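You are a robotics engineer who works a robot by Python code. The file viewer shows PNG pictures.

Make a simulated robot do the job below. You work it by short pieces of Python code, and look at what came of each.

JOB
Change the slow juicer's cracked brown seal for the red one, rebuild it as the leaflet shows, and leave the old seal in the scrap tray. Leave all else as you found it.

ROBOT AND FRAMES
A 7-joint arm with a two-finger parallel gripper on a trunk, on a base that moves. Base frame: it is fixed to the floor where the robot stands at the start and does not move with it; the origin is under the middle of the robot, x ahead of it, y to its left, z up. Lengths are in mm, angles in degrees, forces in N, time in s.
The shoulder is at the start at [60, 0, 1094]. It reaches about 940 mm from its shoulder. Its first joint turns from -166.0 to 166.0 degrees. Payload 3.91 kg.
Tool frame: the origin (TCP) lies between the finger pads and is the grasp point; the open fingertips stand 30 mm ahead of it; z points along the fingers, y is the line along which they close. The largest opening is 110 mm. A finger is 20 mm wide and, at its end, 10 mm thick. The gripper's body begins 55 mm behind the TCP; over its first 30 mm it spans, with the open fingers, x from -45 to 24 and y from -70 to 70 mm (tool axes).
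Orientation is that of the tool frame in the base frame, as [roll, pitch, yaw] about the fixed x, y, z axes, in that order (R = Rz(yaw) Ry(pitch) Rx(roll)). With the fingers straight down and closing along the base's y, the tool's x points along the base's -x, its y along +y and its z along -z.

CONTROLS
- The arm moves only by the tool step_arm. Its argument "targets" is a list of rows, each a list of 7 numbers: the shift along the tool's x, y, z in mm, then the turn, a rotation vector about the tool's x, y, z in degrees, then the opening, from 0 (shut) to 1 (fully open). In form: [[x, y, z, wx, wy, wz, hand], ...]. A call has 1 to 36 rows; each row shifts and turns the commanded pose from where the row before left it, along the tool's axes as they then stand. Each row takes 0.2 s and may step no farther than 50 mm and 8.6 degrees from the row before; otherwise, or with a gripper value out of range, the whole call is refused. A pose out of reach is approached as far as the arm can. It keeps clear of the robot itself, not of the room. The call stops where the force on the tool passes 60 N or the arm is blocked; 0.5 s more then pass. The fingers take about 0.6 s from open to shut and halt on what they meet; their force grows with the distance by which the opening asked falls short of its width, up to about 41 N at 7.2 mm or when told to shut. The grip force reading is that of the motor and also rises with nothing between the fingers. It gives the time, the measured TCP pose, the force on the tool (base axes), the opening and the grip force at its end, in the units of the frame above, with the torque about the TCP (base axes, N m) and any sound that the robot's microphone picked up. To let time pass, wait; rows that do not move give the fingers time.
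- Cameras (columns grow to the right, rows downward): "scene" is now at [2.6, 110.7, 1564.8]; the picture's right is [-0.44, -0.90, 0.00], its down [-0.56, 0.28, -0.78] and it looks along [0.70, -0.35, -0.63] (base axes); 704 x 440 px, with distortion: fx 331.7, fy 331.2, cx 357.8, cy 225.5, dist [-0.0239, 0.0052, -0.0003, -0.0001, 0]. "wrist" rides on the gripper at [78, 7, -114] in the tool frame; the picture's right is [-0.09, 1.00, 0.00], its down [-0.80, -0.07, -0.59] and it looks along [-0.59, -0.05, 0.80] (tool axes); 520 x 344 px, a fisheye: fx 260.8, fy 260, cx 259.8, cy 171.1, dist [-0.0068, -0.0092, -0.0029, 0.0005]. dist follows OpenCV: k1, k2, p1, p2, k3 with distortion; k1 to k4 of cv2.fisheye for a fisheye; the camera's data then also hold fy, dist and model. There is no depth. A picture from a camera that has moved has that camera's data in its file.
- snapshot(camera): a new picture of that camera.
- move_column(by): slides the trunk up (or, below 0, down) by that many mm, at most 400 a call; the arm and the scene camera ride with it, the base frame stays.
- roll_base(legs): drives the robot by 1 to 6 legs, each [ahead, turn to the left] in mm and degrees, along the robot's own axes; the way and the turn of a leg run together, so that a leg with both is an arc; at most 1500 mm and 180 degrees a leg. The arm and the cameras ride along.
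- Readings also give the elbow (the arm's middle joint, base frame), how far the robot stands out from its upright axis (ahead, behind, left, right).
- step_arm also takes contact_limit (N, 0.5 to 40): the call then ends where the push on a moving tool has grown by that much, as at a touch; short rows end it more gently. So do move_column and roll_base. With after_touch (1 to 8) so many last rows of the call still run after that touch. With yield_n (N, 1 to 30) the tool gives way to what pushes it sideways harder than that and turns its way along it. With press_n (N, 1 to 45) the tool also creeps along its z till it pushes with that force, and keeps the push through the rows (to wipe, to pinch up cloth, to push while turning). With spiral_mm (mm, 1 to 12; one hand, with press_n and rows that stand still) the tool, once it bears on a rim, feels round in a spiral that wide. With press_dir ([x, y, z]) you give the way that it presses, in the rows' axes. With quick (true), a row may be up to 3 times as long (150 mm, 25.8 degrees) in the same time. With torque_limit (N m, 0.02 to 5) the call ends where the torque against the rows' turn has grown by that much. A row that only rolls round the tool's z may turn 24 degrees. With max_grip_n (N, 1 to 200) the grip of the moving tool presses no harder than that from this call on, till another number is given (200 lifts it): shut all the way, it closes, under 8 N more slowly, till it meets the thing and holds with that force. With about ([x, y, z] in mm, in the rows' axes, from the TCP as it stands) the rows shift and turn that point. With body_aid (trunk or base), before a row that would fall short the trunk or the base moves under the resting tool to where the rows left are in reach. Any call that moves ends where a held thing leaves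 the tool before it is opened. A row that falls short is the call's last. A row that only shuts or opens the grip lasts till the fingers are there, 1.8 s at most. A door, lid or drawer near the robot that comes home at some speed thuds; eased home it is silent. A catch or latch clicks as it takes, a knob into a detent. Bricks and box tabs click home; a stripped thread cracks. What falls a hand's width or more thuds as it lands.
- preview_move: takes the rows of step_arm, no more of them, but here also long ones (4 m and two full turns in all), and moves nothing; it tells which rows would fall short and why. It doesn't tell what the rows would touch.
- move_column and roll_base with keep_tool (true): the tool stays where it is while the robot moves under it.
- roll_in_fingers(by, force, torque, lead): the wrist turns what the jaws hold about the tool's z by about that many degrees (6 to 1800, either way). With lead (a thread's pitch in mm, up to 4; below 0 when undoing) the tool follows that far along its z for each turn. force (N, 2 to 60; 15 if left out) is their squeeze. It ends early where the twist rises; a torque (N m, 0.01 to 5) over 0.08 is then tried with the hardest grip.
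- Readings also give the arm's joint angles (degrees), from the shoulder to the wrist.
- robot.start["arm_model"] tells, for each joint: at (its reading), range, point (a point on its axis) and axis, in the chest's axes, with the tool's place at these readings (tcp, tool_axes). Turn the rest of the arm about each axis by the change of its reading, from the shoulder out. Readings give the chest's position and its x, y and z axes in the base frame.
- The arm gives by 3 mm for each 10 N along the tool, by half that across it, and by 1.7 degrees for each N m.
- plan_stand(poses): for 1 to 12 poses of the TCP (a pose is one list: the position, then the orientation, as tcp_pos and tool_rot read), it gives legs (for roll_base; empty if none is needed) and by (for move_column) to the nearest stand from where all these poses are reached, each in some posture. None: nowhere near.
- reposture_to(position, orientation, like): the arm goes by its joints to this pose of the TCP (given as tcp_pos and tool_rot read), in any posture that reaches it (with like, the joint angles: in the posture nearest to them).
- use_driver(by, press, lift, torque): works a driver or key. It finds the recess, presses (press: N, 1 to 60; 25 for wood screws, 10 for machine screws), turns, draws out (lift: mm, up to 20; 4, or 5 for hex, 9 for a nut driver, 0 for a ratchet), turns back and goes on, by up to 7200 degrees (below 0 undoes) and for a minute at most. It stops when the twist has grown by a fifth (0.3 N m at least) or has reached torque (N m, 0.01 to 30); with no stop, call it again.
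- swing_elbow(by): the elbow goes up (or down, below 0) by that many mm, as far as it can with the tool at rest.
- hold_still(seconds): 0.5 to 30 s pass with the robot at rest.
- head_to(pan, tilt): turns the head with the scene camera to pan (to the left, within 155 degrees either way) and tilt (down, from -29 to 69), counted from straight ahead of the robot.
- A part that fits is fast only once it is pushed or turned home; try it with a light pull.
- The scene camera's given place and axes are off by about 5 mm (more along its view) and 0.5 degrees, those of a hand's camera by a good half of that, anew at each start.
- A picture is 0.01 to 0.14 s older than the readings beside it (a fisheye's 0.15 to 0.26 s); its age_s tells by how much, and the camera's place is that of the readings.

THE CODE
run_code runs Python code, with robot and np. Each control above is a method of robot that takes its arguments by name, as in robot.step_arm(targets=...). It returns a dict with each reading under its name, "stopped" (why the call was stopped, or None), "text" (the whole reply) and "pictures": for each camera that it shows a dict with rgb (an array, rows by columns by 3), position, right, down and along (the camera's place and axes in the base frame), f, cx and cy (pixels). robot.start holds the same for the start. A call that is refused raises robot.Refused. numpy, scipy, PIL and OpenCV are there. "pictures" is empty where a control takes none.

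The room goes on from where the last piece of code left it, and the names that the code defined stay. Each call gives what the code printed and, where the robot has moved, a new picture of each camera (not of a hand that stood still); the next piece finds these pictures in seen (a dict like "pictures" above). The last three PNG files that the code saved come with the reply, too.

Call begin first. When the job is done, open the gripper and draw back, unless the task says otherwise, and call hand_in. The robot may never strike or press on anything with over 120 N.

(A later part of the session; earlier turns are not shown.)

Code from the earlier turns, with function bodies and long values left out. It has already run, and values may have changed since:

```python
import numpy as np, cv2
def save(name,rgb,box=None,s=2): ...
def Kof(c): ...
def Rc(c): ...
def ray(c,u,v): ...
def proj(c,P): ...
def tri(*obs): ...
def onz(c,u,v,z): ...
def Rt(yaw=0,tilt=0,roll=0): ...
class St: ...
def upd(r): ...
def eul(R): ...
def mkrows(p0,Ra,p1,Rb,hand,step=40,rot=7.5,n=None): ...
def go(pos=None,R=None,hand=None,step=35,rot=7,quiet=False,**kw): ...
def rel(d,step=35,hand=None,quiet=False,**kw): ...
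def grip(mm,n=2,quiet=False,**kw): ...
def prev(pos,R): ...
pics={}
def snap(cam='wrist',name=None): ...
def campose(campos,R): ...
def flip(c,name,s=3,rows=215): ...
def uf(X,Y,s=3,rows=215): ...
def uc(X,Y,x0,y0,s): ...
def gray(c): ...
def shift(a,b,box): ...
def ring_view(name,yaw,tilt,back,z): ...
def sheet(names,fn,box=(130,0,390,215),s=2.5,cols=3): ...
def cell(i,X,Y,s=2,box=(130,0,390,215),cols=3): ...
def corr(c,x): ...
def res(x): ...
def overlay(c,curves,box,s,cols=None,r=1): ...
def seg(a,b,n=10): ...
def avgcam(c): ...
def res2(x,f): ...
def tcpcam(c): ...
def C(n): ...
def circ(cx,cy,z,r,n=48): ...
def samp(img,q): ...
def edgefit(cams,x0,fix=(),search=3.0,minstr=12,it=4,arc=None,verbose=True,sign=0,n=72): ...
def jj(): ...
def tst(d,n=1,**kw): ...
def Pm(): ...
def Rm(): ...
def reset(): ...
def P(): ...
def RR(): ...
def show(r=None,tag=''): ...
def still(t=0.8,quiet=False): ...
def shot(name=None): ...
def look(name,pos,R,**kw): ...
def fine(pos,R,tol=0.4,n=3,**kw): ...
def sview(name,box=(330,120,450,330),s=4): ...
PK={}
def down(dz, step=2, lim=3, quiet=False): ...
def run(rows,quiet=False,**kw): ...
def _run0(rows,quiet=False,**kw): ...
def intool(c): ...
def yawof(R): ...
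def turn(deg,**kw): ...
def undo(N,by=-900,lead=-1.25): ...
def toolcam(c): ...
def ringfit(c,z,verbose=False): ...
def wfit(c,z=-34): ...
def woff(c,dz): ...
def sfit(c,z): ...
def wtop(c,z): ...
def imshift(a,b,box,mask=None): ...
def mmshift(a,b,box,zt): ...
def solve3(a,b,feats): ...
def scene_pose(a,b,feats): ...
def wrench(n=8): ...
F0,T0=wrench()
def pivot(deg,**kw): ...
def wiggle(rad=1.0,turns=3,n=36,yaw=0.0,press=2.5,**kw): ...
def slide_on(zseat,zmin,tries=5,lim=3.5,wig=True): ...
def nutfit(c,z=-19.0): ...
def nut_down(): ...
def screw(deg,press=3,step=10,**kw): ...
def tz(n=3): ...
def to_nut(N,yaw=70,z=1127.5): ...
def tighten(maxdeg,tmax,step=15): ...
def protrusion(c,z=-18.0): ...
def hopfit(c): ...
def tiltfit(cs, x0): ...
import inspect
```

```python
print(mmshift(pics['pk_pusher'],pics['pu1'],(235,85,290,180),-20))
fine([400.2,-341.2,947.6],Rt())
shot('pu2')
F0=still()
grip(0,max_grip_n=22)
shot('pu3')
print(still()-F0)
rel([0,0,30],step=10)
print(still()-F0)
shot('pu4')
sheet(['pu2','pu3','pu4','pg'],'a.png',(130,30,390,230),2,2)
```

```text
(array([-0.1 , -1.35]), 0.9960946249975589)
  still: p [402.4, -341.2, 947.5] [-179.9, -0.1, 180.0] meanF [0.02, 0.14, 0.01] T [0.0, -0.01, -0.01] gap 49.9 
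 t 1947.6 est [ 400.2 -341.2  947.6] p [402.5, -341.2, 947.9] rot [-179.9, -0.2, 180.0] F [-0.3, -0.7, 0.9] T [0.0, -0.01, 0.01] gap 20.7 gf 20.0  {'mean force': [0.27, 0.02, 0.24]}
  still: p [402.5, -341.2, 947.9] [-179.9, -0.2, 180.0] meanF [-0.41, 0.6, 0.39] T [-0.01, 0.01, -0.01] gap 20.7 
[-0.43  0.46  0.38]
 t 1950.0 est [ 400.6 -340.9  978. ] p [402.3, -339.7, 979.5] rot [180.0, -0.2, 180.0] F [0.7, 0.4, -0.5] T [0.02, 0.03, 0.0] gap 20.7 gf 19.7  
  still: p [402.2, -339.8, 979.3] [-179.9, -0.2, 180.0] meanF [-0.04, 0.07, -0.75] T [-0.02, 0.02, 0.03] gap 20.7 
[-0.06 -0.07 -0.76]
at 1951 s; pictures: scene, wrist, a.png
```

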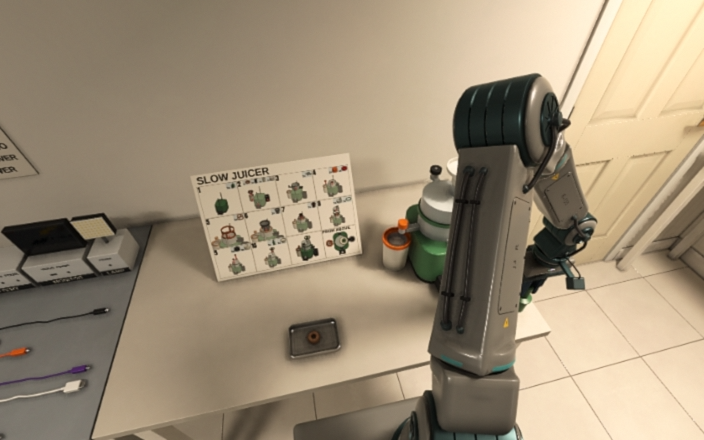

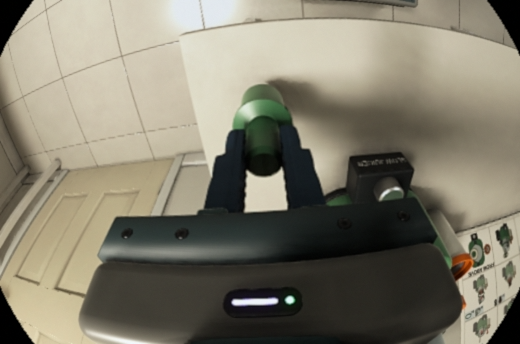

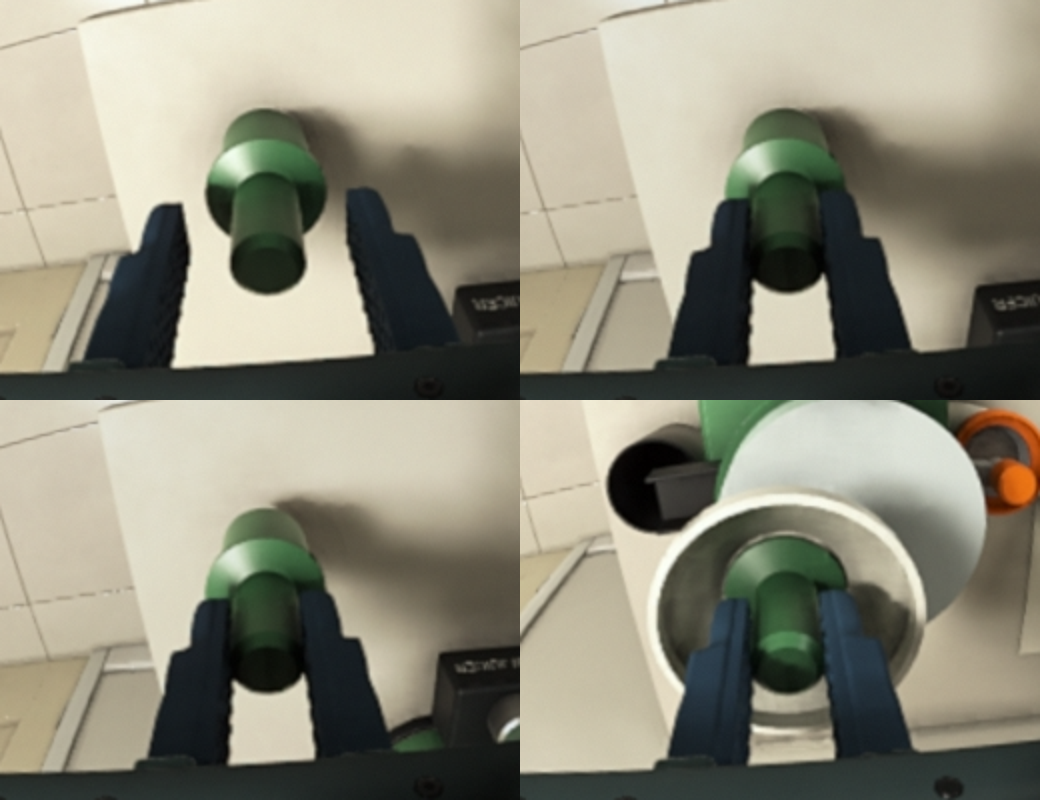

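```python
go([420,-330,1150],Rt(),step=30)
go([480,-300,1300],Rt(),step=30)
go([632,-240.2,1300],Rt(),step=25)
fine([632,-240.2,1275],Rt(),contact_limit=4)
shot('pu5')
print(P(),Pm())
save('a.png',pics['pu5']['rgb'],(150,30,370,200),4)
```

```text
t 1952.9 est [ 419.9 -330.2 1150.4] p [419.7, -330.5, 1151.5] rot [-179.9, -0.2, 180.0] F [0.8, 0.1, -0.9] T [0.0, -0.01, 0.01] gap 20.7 gf 19.8  
 t 1955.2 est [ 480.4 -300.1 1300.2] p [480.9, -300.3, 1300.2] rot [180.0, -0.2, 180.0] F [0.4, -0.3, -0.5] T [0.03, 0.01, -0.01] gap 20.7 gf 19.7  
 t 1957.7 est [ 632.6 -240.1 1299.8] p [633.4, -241.8, 1300.9] rot [180.0, -0.2, 180.0] F [-0.4, -0.1, -0.2] T [0.02, 0.01, 0.03] gap 20.7 gf 20.2  
[ 632.16 -240.39 1275.25] [ 632.5 -240.8 1275.8]
at 1960 s; pictures: scene, wrist, a.png
```

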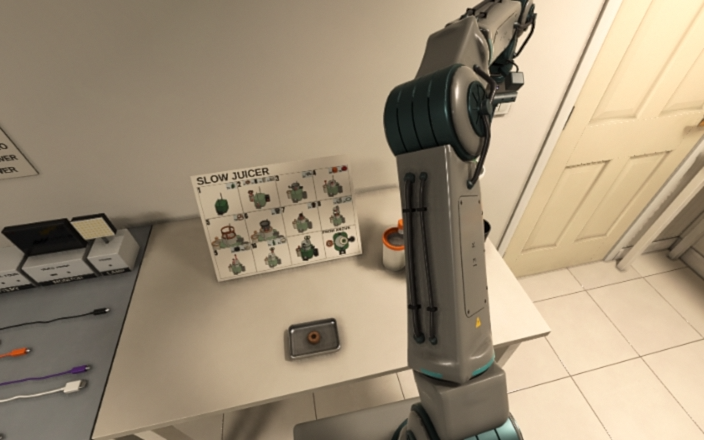

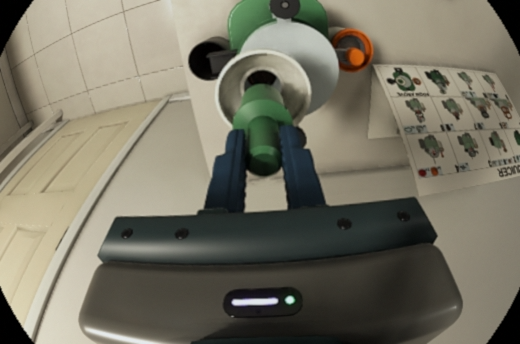

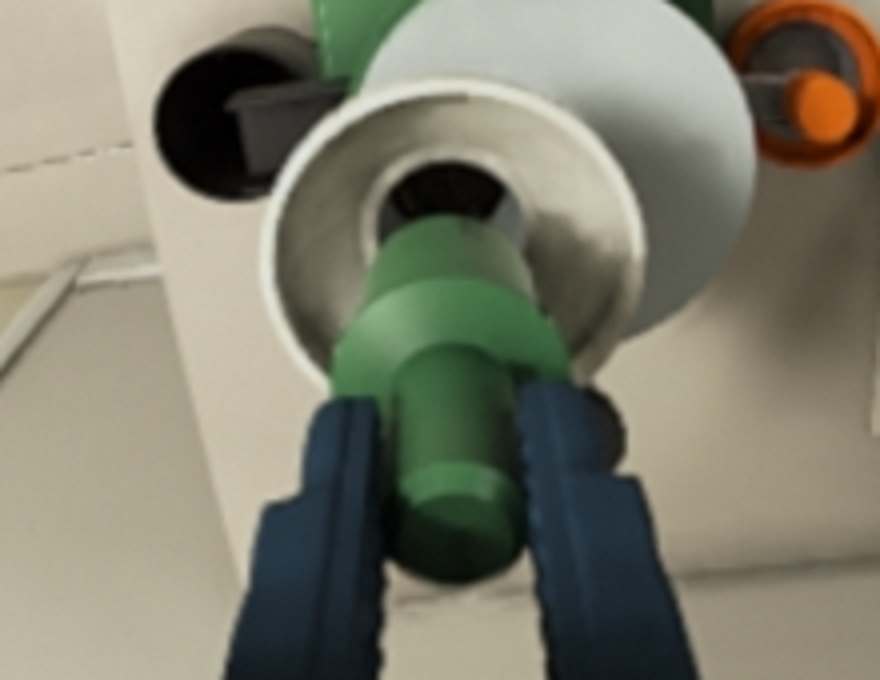

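```python
fine([632,-240.2,1245],Rt(),contact_limit=3)
shot('pu6')
print(P(),still())
r=down(20,2,3)
print(r['stopped'],P(),Pm());print(still())
shot('pu7')
sheet(['pu6','pu7'],'a.png',(150,30,370,200),3,2)
```

```text
still: p [630.7, -241.5, 1244.0] [-179.9, -0.2, 180.0] meanF [-0.07, -0.19, -0.63] T [0.02, -0.04, 0.01] gap 20.7 
[ 632.  -240.2 1245. ] [-0.07 -0.19 -0.63]
 t 1966.1 est [ 631.7 -240.1 1224.8] p [630.6, -239.7, 1224.1] rot [-179.7, 0.1, 179.9] F [1.4, -0.5, -0.3] T [-0.15, -0.16, -0.03] gap 20.7 gf 20.0  
None [ 631.7  -240.09 1224.81] [ 630.6 -239.7 1224.1]
  still: p [630.6, -239.6, 1224.0] [-179.7, 0.1, -180.0] meanF [2.02, -1.79, -0.01] T [-0.15, -0.19, 0.0] gap 20.7 
[ 2.02 -1.79 -0.01]
at 1967 s; pictures: scene, wrist, a.png
```

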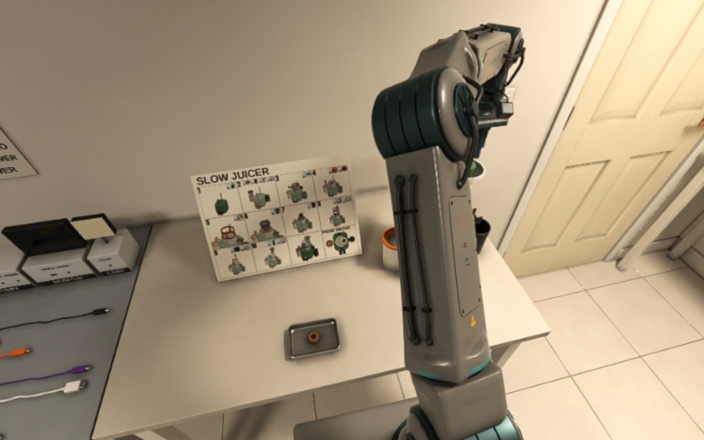

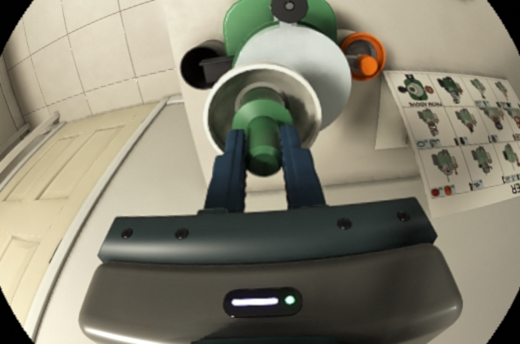

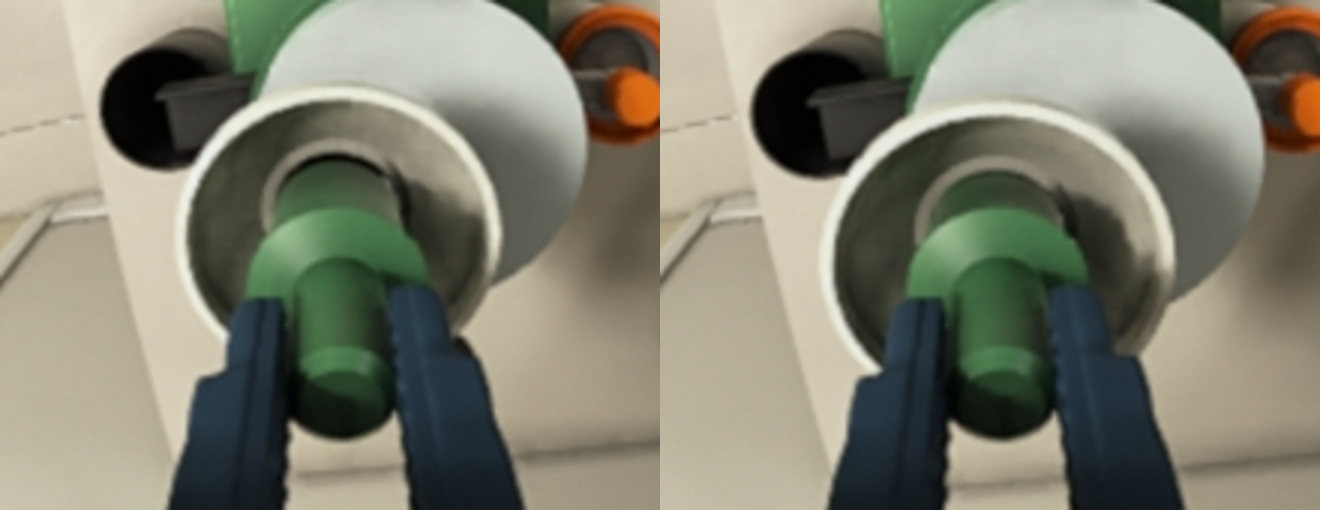

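```python
rel([1.2,-1.2,0],step=1)
print(still())
r=down(20,2,3)
print(r['stopped'],P(),Pm());print(still())
shot('pu8')
sheet(['pu8','pg'],'a.png',(150,30,370,200),3,2)
```

```text
t 1968.1 est [ 633.1 -241.2 1224.7] p [634.0, -241.0, 1224.0] rot [180.0, -0.2, 180.0] F [0.0, 0.2, -0.7] T [-0.01, 0.02, 0.02] gap 20.7 gf 19.6  
  still: p [633.9, -240.9, 1224.2] [-179.9, -0.2, 180.0] meanF [0.17, 0.08, -0.45] T [-0.01, -0.01, -0.03] gap 20.7 
[ 0.17  0.08 -0.45]
 t 1971.2 est [ 632.8 -241.4 1204.8] p [631.5, -242.3, 1205.7] rot [179.8, -0.1, -180.0] F [-0.3, 1.7, 0.8] T [0.13, -0.03, 0.04] gap 20.7 gf 20.6  
None [ 632.84 -241.41 1204.83] [ 631.5 -242.3 1205.7]
  still: p [631.5, -242.3, 1205.7] [179.8, -0.1, -180.0] meanF [0.93, 2.46, 0.01] T [0.17, -0.02, 0.0] gap 20.7 
[0.93 2.46 0.01]
at 1973 s; pictures: scene, wrist, a.png
```

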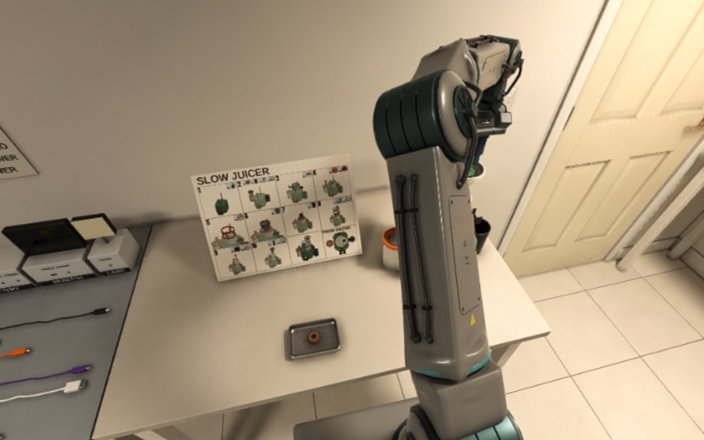

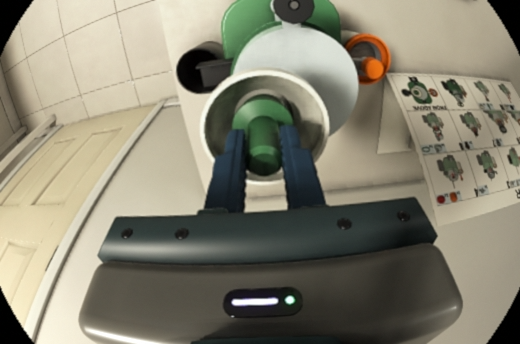

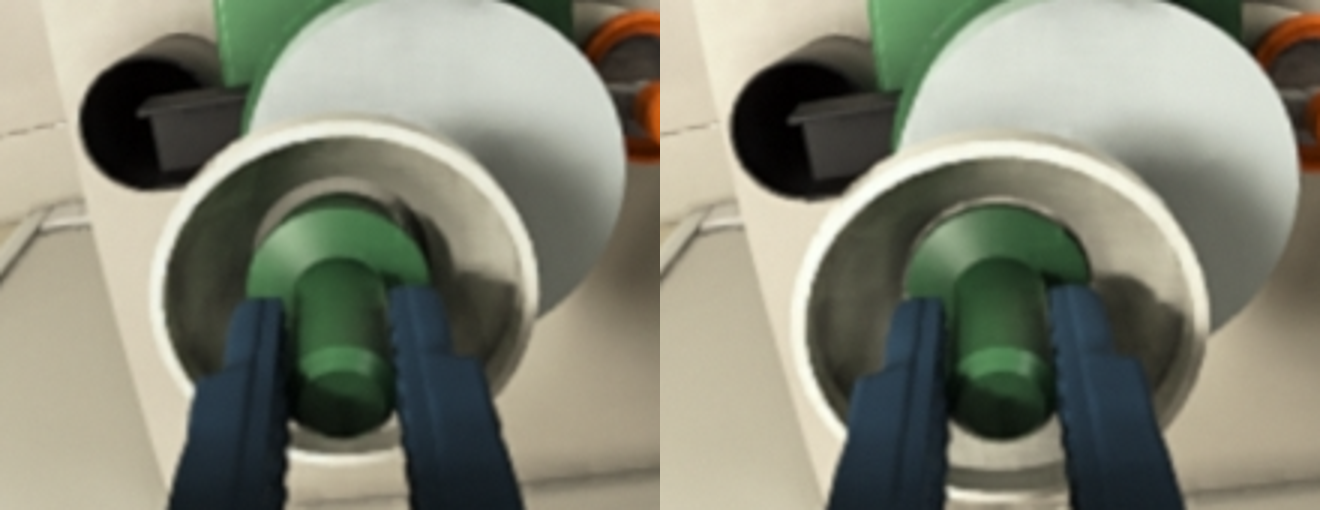

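```python
rel([0.5,0.7,0],step=1)
print(still())
r=down(19,1,3)
print(r['stopped'],P(),Pm());print(still())
shot('pu9')
sheet(['pu9','pg'],'a.png',(150,30,370,200),3,2)
```

```text
t 1973.0 est [ 633.2 -240.8 1204.7] p [632.1, -241.6, 1203.9] rot [179.9, -0.1, 179.9] F [-0.1, 0.9, 0.2] T [0.01, -0.02, -0.03] gap 20.7 gf 19.9  
  still: p [632.1, -241.6, 1203.8] [-180.0, -0.2, 180.0] meanF [0.16, 0.84, -0.43] T [0.03, 0.04, -0.02] gap 20.7 
[ 0.16  0.84 -0.43]
  TOUCH t 1977.4 est [ 633.2 -240.8 1190.4] p [632.9, -241.0, 1190.4] [-180.0, -0.2, -179.9] F [0.0, 0.4, 0.3] T [0.03, 0.0, 0.04] gap 20.7 
stopped in row 15: the force on the tool changed by as much as was asked; the commanded pose now lies on the row's line, as far along as the tool got [ 633.17 -240.84 1190.4 ] [ 632.9 -241.  1190.4]
  still: p [632.9, -241.0, 1190.5] [-180.0, -0.2, -179.9] meanF [0.18, 0.23, 0.19] T [-0.02, -0.02, 0.01] gap 20.7 
[0.18 0.23 0.19]
at 1979 s; pictures: scene, wrist, a.png
```

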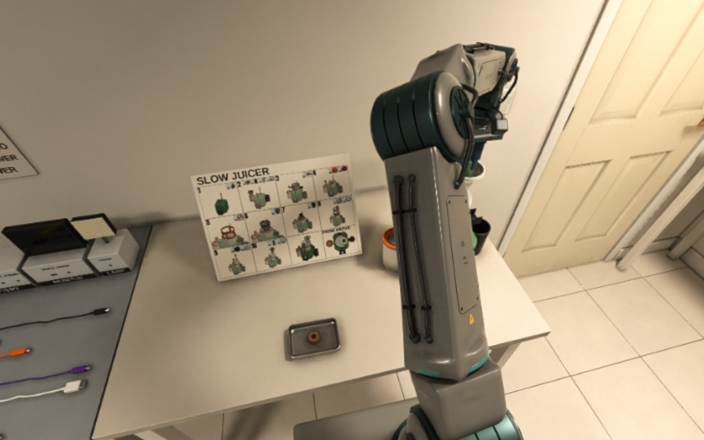

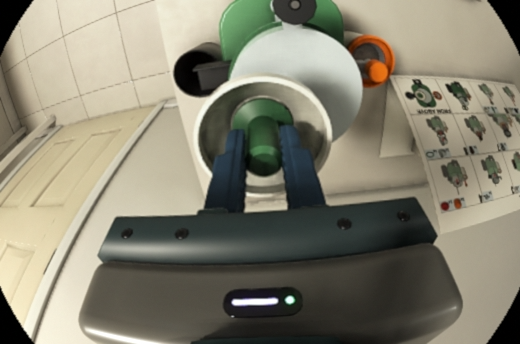

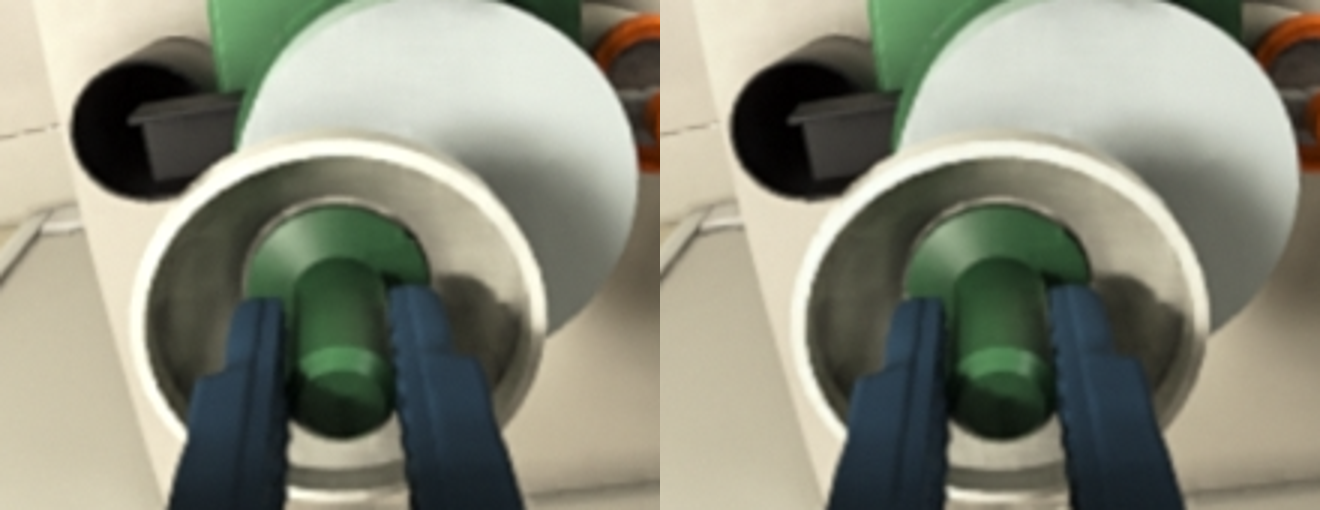

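```python
grip(40)
shot('pu10')
rel([0,0,70],step=10)
shot('pu11')
sheet(['pu10','p0'],'a.png',(150,0,400,210),3,2)
print(list(pics.keys()))
```

```text
t 1979.5 est [ 633.2 -240.8 1190.4] p [633.1, -240.9, 1190.3] rot [-180.0, -0.2, -179.9] F [0.8, 0.7, 0.1] T [-0.04, 0.01, 0.01] gap 39.4 gf 0.2  {'mean force': [0.08, 0.14, 0.17]}
 t 1981.9 est [ 632.8 -240.6 1260.6] p [631.6, -240.1, 1261.5] rot [-179.9, -0.2, 180.0] F [-0.4, -0.6, -0.1] T [0.01, -0.04, -0.01] gap 39.4 gf 0.2  
['L1', 'L2', 'L3', 'L4', 'J1', 'J2', 'J3', 'A0', 'A1', 'A2', 'A3', 'A4', 'A5', 'A6', 'A7', 'A8', 'A9', 'A10', 'A11', 'A12', 'A13', 'T0', 'T1', 'T2', 'S0', 'S1', 'S2', 'p0', 'pg', 'pk_pusher', 'h0', 'h1', 'hg', 'pk_hopper', 'n0', 'n1', 'n2', 'n3', 'n4', 'n5', 'n7', 'n8', 'pk_nut1', 'm0', 'm1', 'm2', 'm3', 'm4', 'm8', 'pk_nut2', 's0', 's1', 's2', 's3', 's4', 's5', 'pk_sp1', 's6', 's7', 's8', 's9', 'pk_sp2', 'l0', 'l1', 'l2', 'l3', 'l4', 'l5', 'l6', 'l7', 'l8', 'l9', 'pk_lid', 'B0', 'B1', 'B2', 'B3', 'B4', 'B5', 'a0', 'a1', 'a2', 'a3', 'a4', 'a5', 'pk_auger', 'D0', 'D1', 't0', 't1', 't2', 't3', 't4', 't5', 'pk_strainer', 'E0', 'E1', 'E2', 'E3', 'w0', 'w1', 'w2', 'w3', 'w4', 'w5', 'pk_wiper', 'w6', 'o0', 'o1', 'o2', 'o3', 'o4', 'o5', 'o6', 'o7', 'o8', 'o9', 'r0', 'r1', 'r2', 'r3', 'r4', 'r5', 'r6', 'x0', 'x1', 'x2', 'x3', 'x4', 'x5', 'x6', 'x7', 'F0', 'y0', 'y1', 'y2', 'y3', 'y4', 'y5', 'y6', 'F1', 'F2', 'z0', 'z1', 'z2', 'z3', 'z4', 'F3', 'F4', 'F5', 'k0', 'k1', 'k2', 'k3', 'k4', 'k5', 'k6', 'k7', 'k8', 'k9', 'k10', 'k11', 'k12', 'k13', 'q0', 'q1', 'q2', 'q3', 'q4', 'q5', 'q6', 'q7', 'q8', 'u0', 'u1', 'u2', 'u3', 'u4', 'u5', 'v0', 'v1', 'v2', 'v3', 'V0', 'V1', 'V2', 'V3', 'V4', 'V5', 'V6', 'V7', 'V8', 'W1', 'W2', 'X0', 'X1', 'X2', 'X3', 'X4', 'X5', 'X6', 'X7', 'X8', 'X9', 'X10', 'Y0', 'Y1', 'Y2',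 'pu0', 'pu1', 'pu2', 'pu3', 'pu4', 'pu5', 'pu6', 'pu7', 'pu8', 'pu9', 'pu10', 'pu11']
at 1983 s; pictures: scene, wrist, a.png
```

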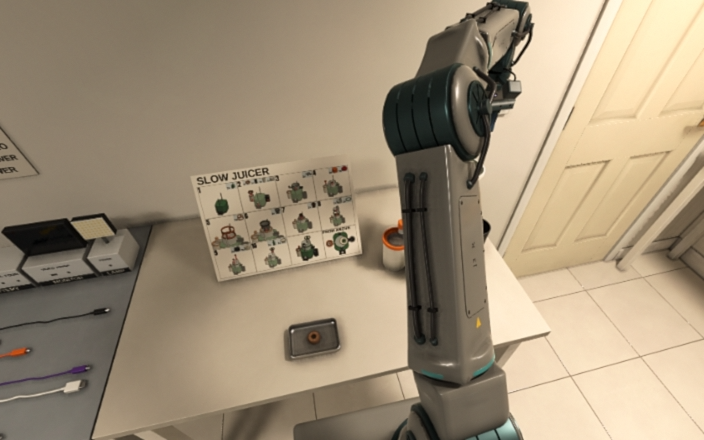

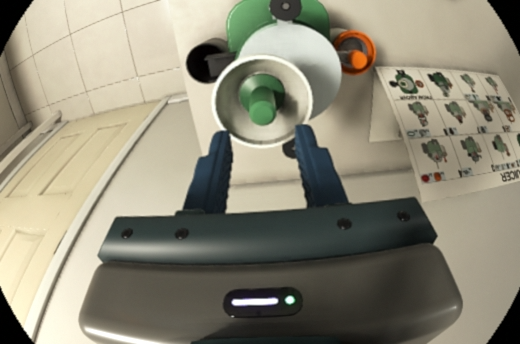

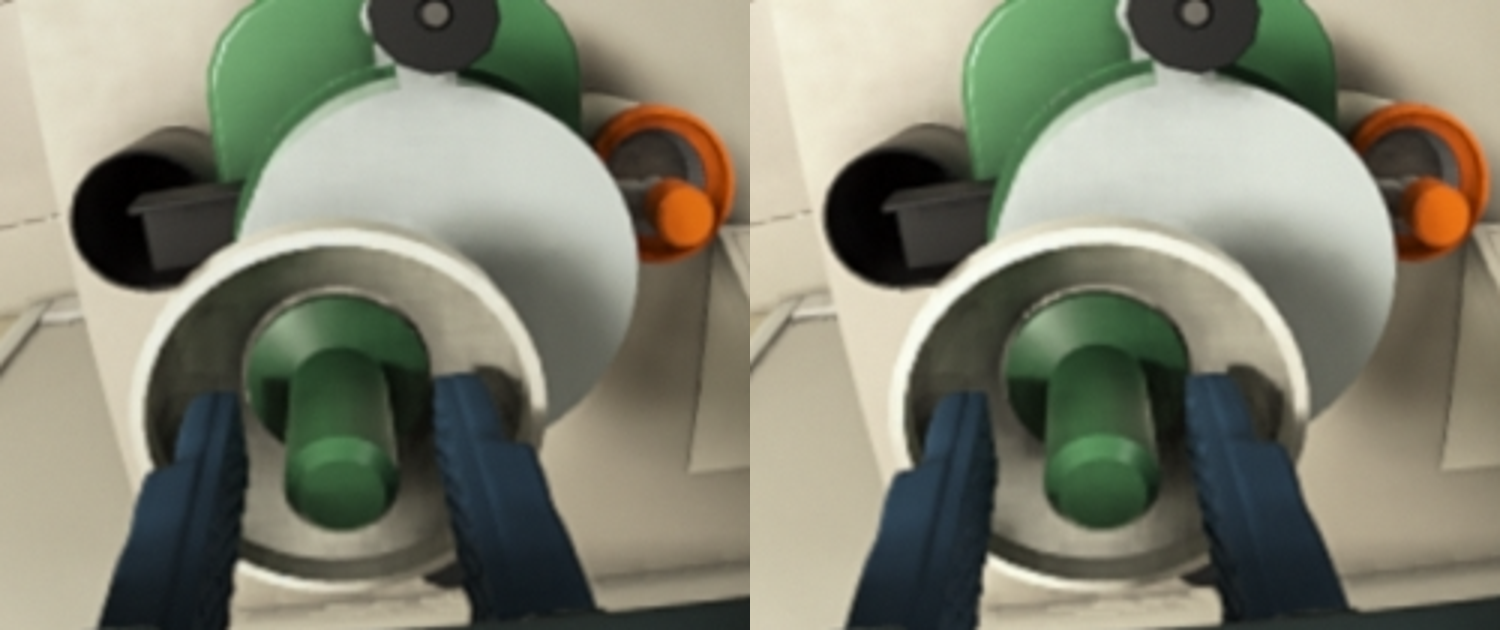

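```python
go([560,-220,1280],Rt(),hand=1)
for n in ['J1','J2','J3','A0','S0','S1','S2','L1','L2','L3','L4']:
    c=pics[n]; print(n,{k:(np.round(v,1) if k in('position','along','tcp','p') else None) for k,v in c.items() if k!='rgb'})
sheet(['L1','L2','L3','L4'],'a.png',(0,0,520,344),1.5,2)
sheet(['J1','J2','J3','A0'],'b.png',(0,0,520,344),1.5,2)
```

```text
t 1984.0 est [ 560.3 -220.3 1280.5] p [561.8, -221.3, 1282.0] rot [-179.9, 0.2, 179.9] F [0.1, -0.9, 0.1] T [0.0, -0.02, 0.0] gap 109.5 gf 0.0  
J1 {'position': array([ 372.9,   23.5, 1174.2]), 'right': None, 'down': None, 'along': array([ 0.8, -0.6, -0.1]), 'f': None, 'cx': None, 'cy': None, 'fy': None, 'dist': None, 'model': None, 'age_s': None}
J2 {'position': array([ 305.7, -210.8, 1167.4]), 'right': None, 'down': None, 'along': array([ 1. , -0.1, -0.2]), 'f': None, 'cx': None, 'cy': None, 'fy': None, 'dist': None, 'model': None, 'age_s': None}
J3 {'position': array([ 402.5, -212.4, 1388.3]), 'right': None, 'down': None, 'along': array([ 0.7, -0.1, -0.7]), 'f': None, 'cx': None, 'cy': None, 'fy': None, 'dist': None, 'model': None, 'age_s': None}
A0 {'position': array([ 533.4, -213.9, 1379.8]), 'right': None, 'down': None, 'along': array([ 0.6, -0.1, -0.8]), 'f': None, 'cx': None, 'cy': None, 'fy': None, 'dist': None, 'model': None, 'age_s': None, 'P': None, 'R': None}
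S0 {'position': array([ 425.2,  506.4, 1075.5]), 'right': None, 'down': None, 'along': array([ 0.6, -0.1, -0.8]), 'f': None, 'cx': None, 'cy': None, 'fy': None, 'dist': None, 'model': None, 'age_s': None, 'P': None, 'R': None}
S1 {'position': array([383. , 507.6, 993.2]), 'right': None, 'down': None, 'along': array([ 0.8, -0.1, -0.6]), 'f': None, 'cx': None, 'cy': None, 'fy': None, 'dist': None, 'model': None, 'age_s': None, 'P': None, 'R': None}
S2 {'position': array([ 456.3,  426. , 1025.3]), 'right': None, 'down': None, 'along': array([ 0.3,  0.5, -0.8]), 'f': None, 'cx': None, 'cy': None, 'fy': None, 'dist': None, 'model': None, 'age_s': None, 'P': None, 'R': None}
L1 {'position': array([ 518.3,  290.1, 1131.2]), 'right': None, 'down': None, 'along': array([ 1. , -0.1, -0.2]), 'f': None, 'cx': None, 'cy': None, 'fy': None, 'dist': None, 'model': None, 'age_s': None}
L2 {'position': array([ 536.3,   87.5, 1121.9]), 'right': None, 'down': None, 'along': array([ 1. , -0. , -0.2]), 'f': None, 'cx': None, 'cy': None, 'fy': None, 'dist': None, 'model': None, 'age_s': None}
L3 {'position': array([ 486.6,   92.3, 1041.3]), 'right': None, 'down': None, 'along': array([ 1. , -0.1, -0.2]), 'f': None, 'cx': None, 'cy': None, 'fy': None, 'dist': None, 'model': None, 'age_s': None}
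L4 {'position': array([ 493.4,  288.7, 1042.8]), 'right': None, 'down': None, 'along': array([ 1. , -0.1, -0.2]), 'f': None, 'cx': None, 'cy': None, 'fy': None, 'dist': None, 'model': None, 'age_s': None}
at 1985 s; pictures: scene, wrist, a.png, b.png
```

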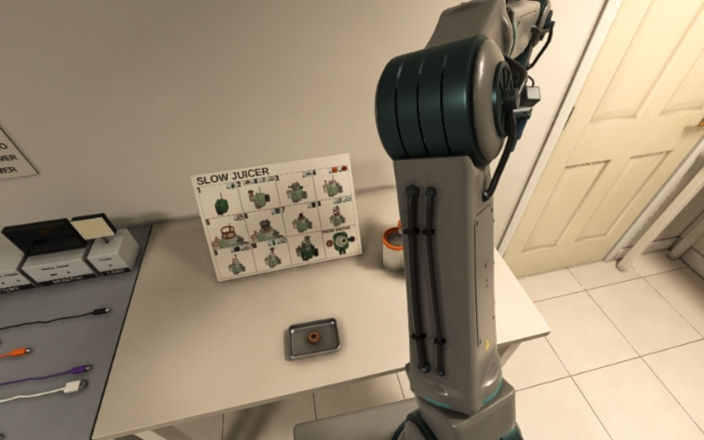

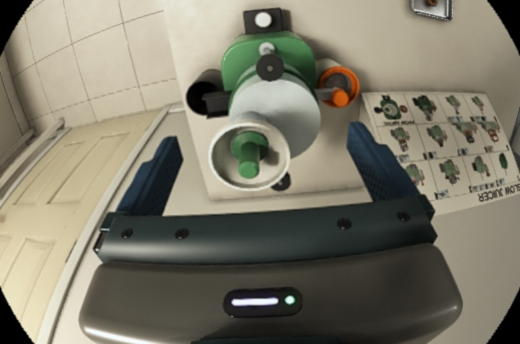

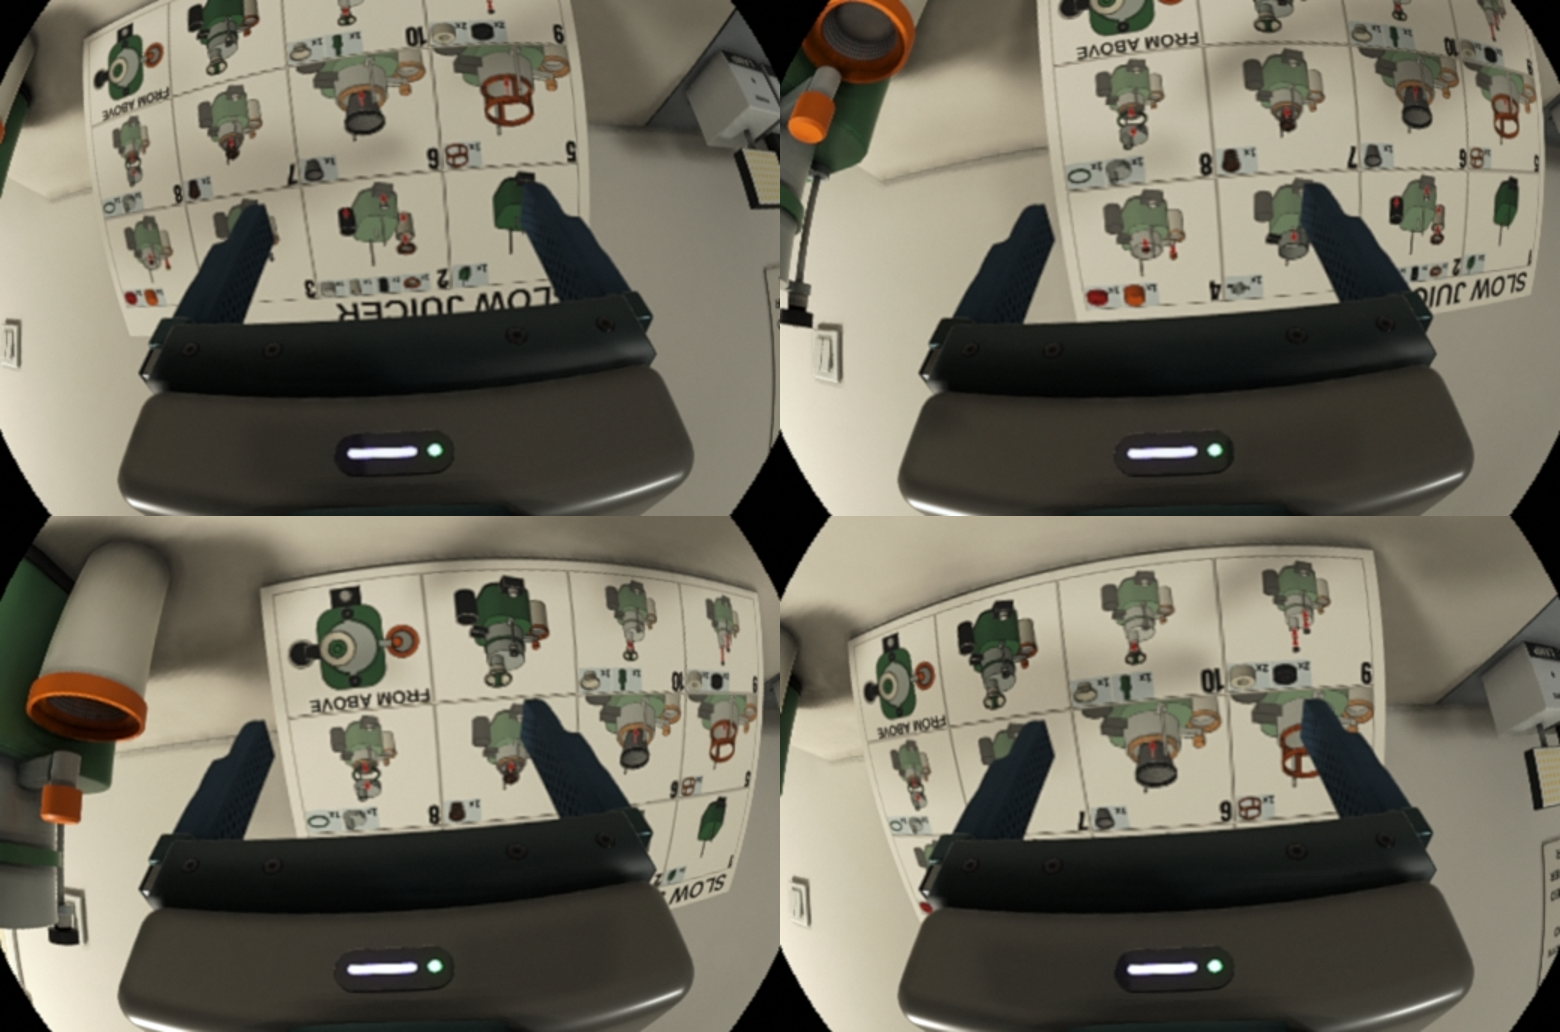

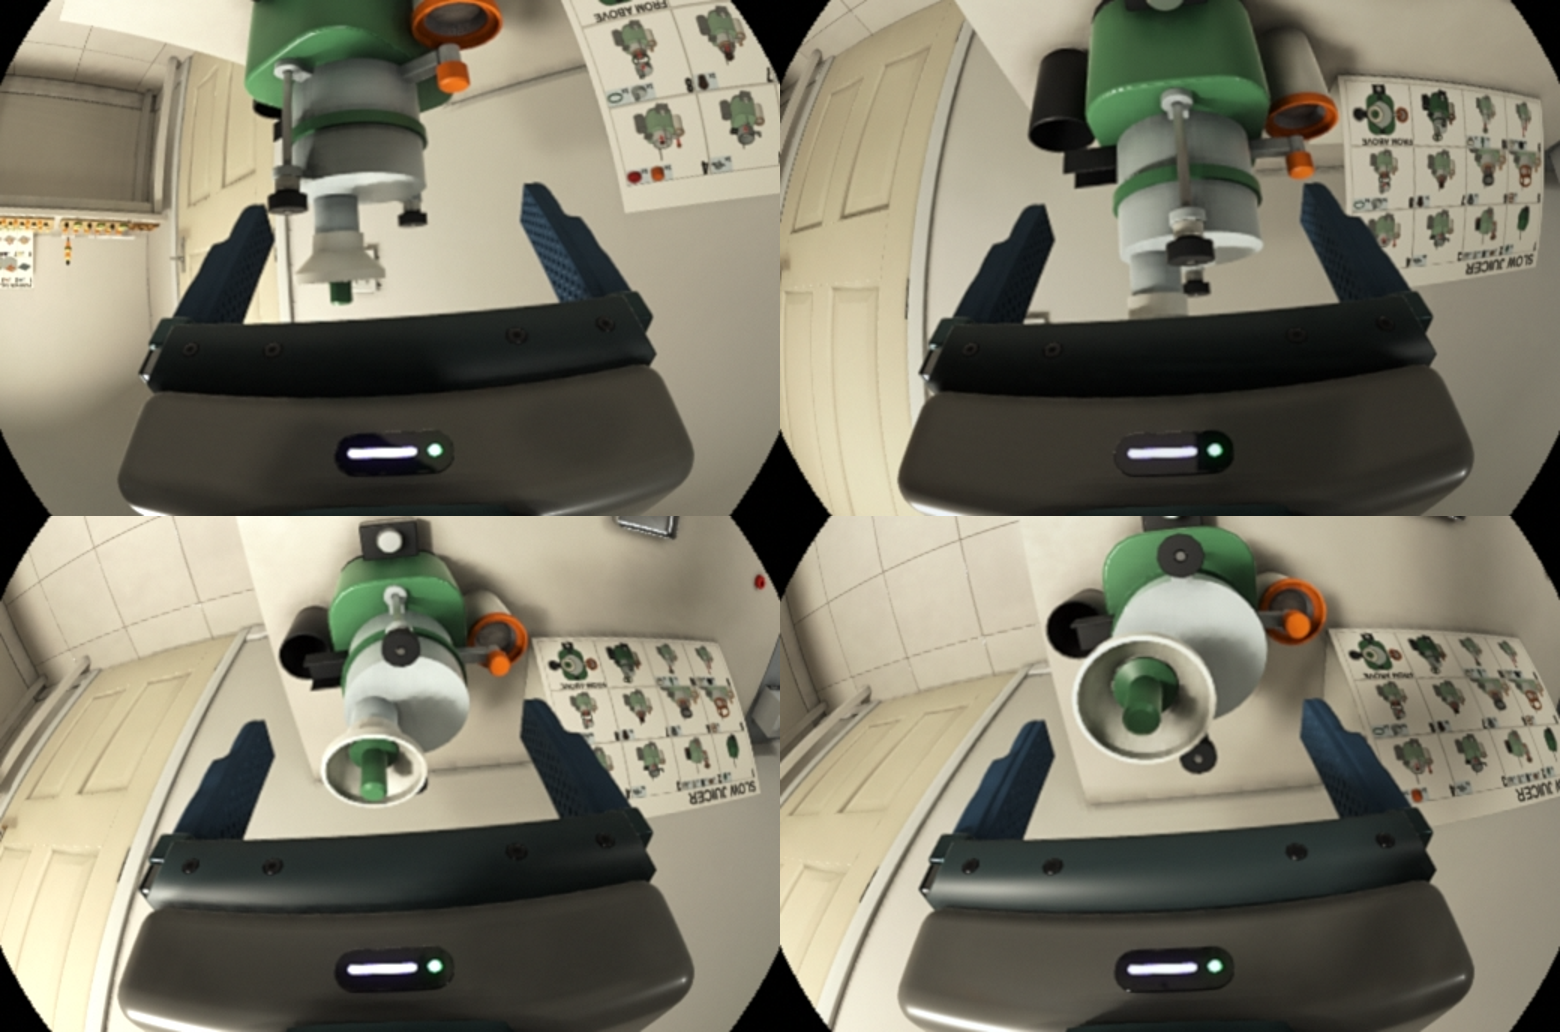

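```python
def toolpose_from(c):
    ref=pics['pu11']
    Rc=lambda c:np.array([c['right'],c['down'],c['along']]).T
    Rct=np.array(ref['R']).T@Rc(ref); pt=np.array(ref['R']).T@(np.array(ref['position'])-np.array(ref['P']))
    R=Rc(c)@Rct.T
    u,s,vt=np.linalg.svd(R);R=u@vt
    return np.array(c['position'])-R@pt,R
from scipy.spatial.transform import Rotation as Rot_
for n in ['J1','J2','J3']:
    p,R=toolpose_from(pics[n]);print(n,p.round(1),Rot_.from_matrix(R).as_euler('xyz',degrees=True).round(1))
p1,R1=toolpose_from(pics['J1'])
go([500,-100,1280],Rt())
go([480,-40,1230],Rt(-20,25))
go(p1,R1)
shot('Z1')
sheet(['J1','Z1'],'a.png',(140,0,360,220),3.5,2)
```

```text
J1 [ 484.2  -61.2 1161. ] [179.9  50.  145.2]
J2 [ 441.1 -217.1 1130.4] [179.7  40.1 179.8]
J3 [ 501.2 -218.4 1288.5] [ 179.9   10.1 -179.9]
 t 1985.8 est [ 499.2  -99.5 1280.5] p [498.6, -97.5, 1280.5] rot [-179.8, 0.2, 179.9] F [0.3, 0.0, -0.8] T [-0.04, -0.01, 0.0] gap 109.5 gf 0.1  
 t 1987.8 est [ 479.7  -40.1 1230.2] p [478.9, -40.8, 1230.2] rot [-179.8, 25.2, 160.0] F [0.2, -0.6, -0.3] T [0.02, 0.02, 0.02] gap 109.5 gf 0.0  
 t 1989.8 est [ 486.3  -60.4 1162.3] p [486.3, -60.4, 1162.3] rot [-180.0, 48.7, 146.1] F [-0.5, -0.2, 0.0] T [0.05, -0.05, 0.02] gap 109.5 gf 0.0  {'out of reach, approached as far as the arm can': 'row 5 (row 5: joint 4 at its end (1 is at the shoulder); short by 5.0 mm and 2.0 degrees)'}
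[-21.9, -6.1, -15.1, 146.7, -93.6, 30.7, 122.6]

Traceback (most recent call last):
  File "code124", line 14, in <module>
    go(p1,R1)
    ~~^^^^^^^
  File "code4", line 35, in go
    return run(mkrows(P(),RR(),pos,R,hand,step,rot),quiet,**kw)
  File "code27", line 10, in run
    with contextlib.redirect_stdout(buf): r=_run0(rows,quiet,**kw)
                                            ~~~~~^^^^^^^^^^^^^^^^^
  File "code30", line 29, in _run0
    if short: print(r['joint angles']); raise RuntimeError('fell short')
                                        ^^^^^^^^^^^^^^^^^^^^^^^^^^^^^^^^
RuntimeError: fell short
at 1990 s; pictures: scene, wrist
```

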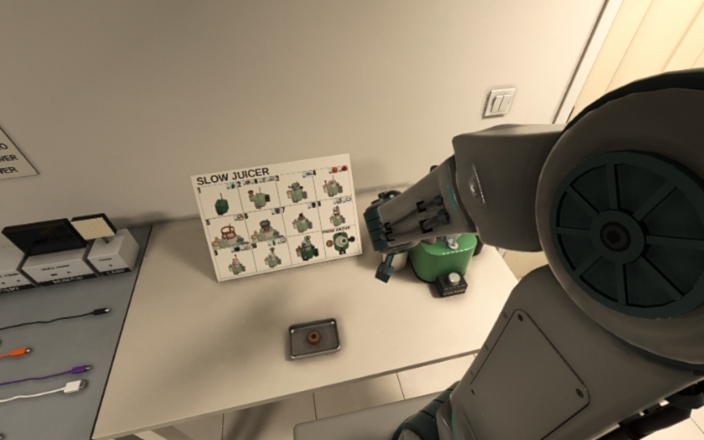

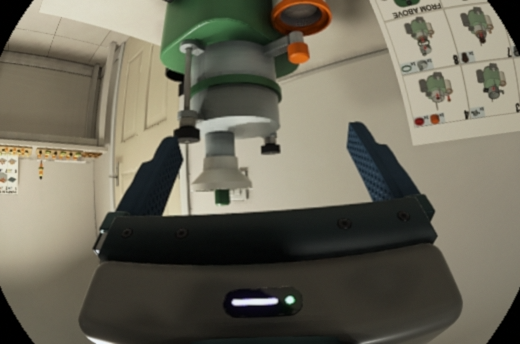

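```python
shot('Z1')
sheet(['J1','Z1'],'a.png',(140,0,360,220),3.5,2)
go([480,-40,1230],Rt(-20,25))
go([470,-100,1260],Rt())
go([400,-400,1240],Rt())
sc=snap('scene')
print(type(sc))
save('b.png',robot.start['pictures']['scene']['rgb'],(0,0,704,440),1.5)
```

```text
t 1991.5 est [ 479.2  -39.6 1230.9] p [477.9, -38.7, 1232.2] rot [-179.9, 25.0, 160.2] F [-0.3, 0.6, 0.6] T [0.0, 0.01, 0.01] gap 109.5 gf 0.0  
 t 1993.5 est [ 470.  -100.9 1260.9] p [470.0, -102.6, 1262.9] rot [179.9, 0.0, 179.9] F [0.3, 0.3, -0.1] T [0.01, 0.02, 0.02] gap 109.5 gf 0.1  
 t 1996.3 est [ 399.8 -400.6 1240.1] p [399.6, -400.9, 1240.2] rot [179.8, 0.0, 179.8] F [-0.3, 0.5, 0.6] T [0.01, 0.01, 0.01] gap 109.5 gf 0.1  
<class 'dict'>
at 1997 s; pictures: scene, wrist, a.png, b.png
```

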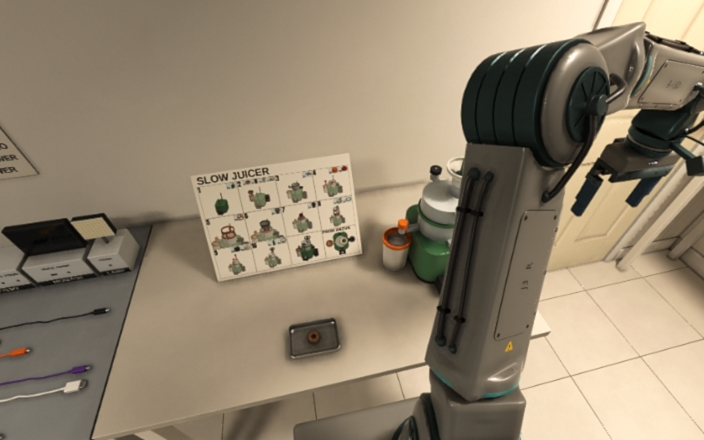

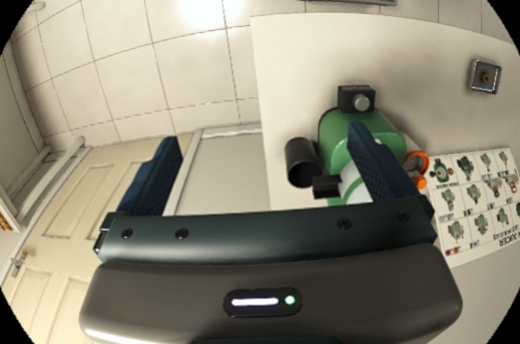

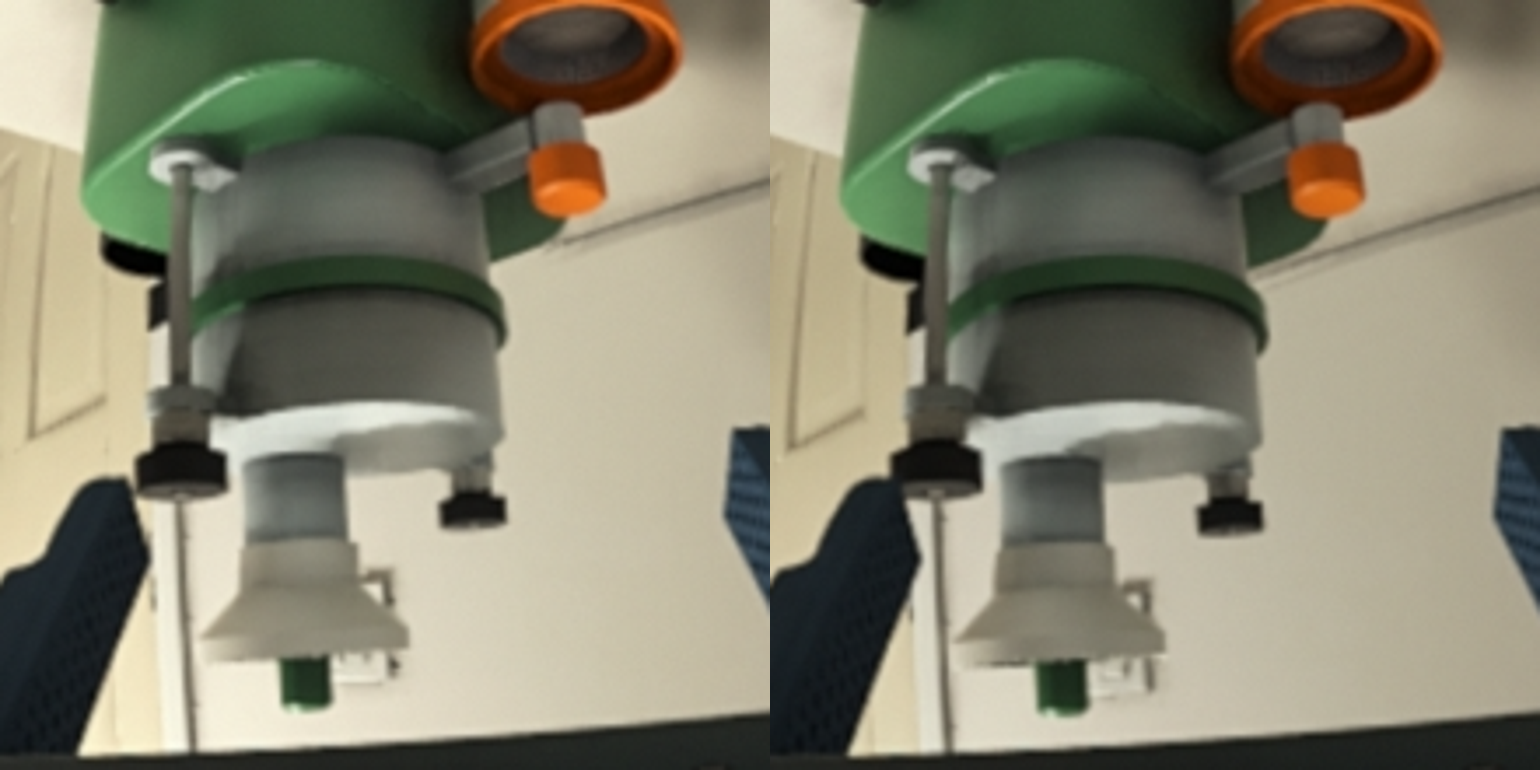

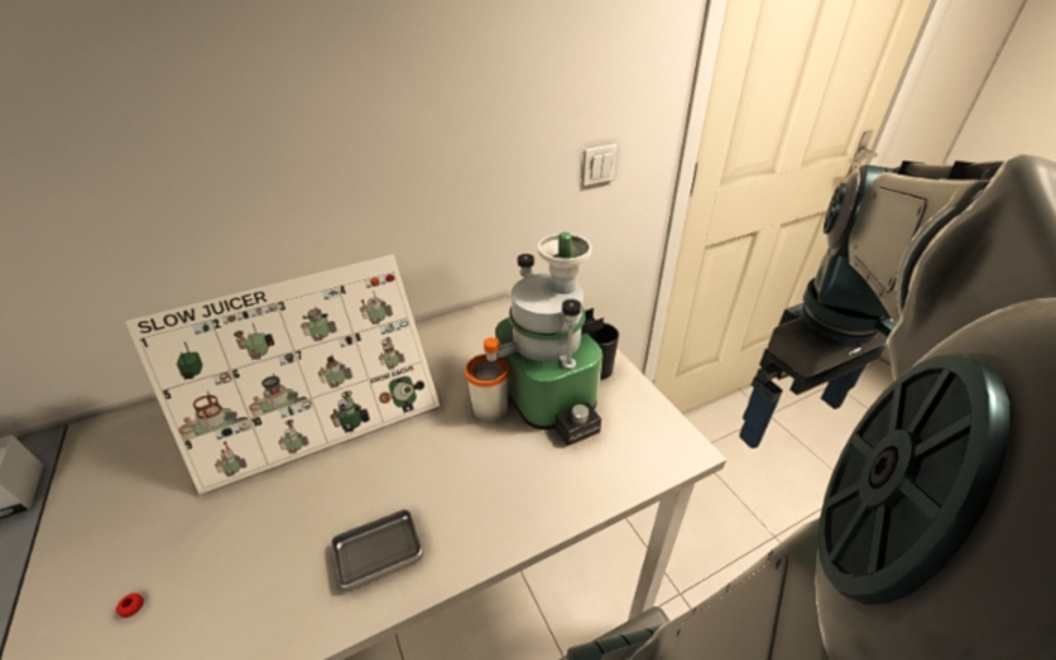

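```python
go([250,-520,1200],Rt(-20,0))
robot.hold_still(seconds=2)
sc=robot.snapshot(camera='scene')['pictures']['scene']
save('a.png',sc['rgb'],(180,110,580,400),3)
```

```text
t 1998.5 est [ 250.5 -518.3 1201.1] p [251.3, -516.7, 1201.8] rot [179.8, 0.0, 160.1] F [0.5, 0.6, 0.3] T [0.0, 0.03, 0.0] gap 109.5 gf 0.2
at 2001 s; pictures: scene, wrist, a.png
```

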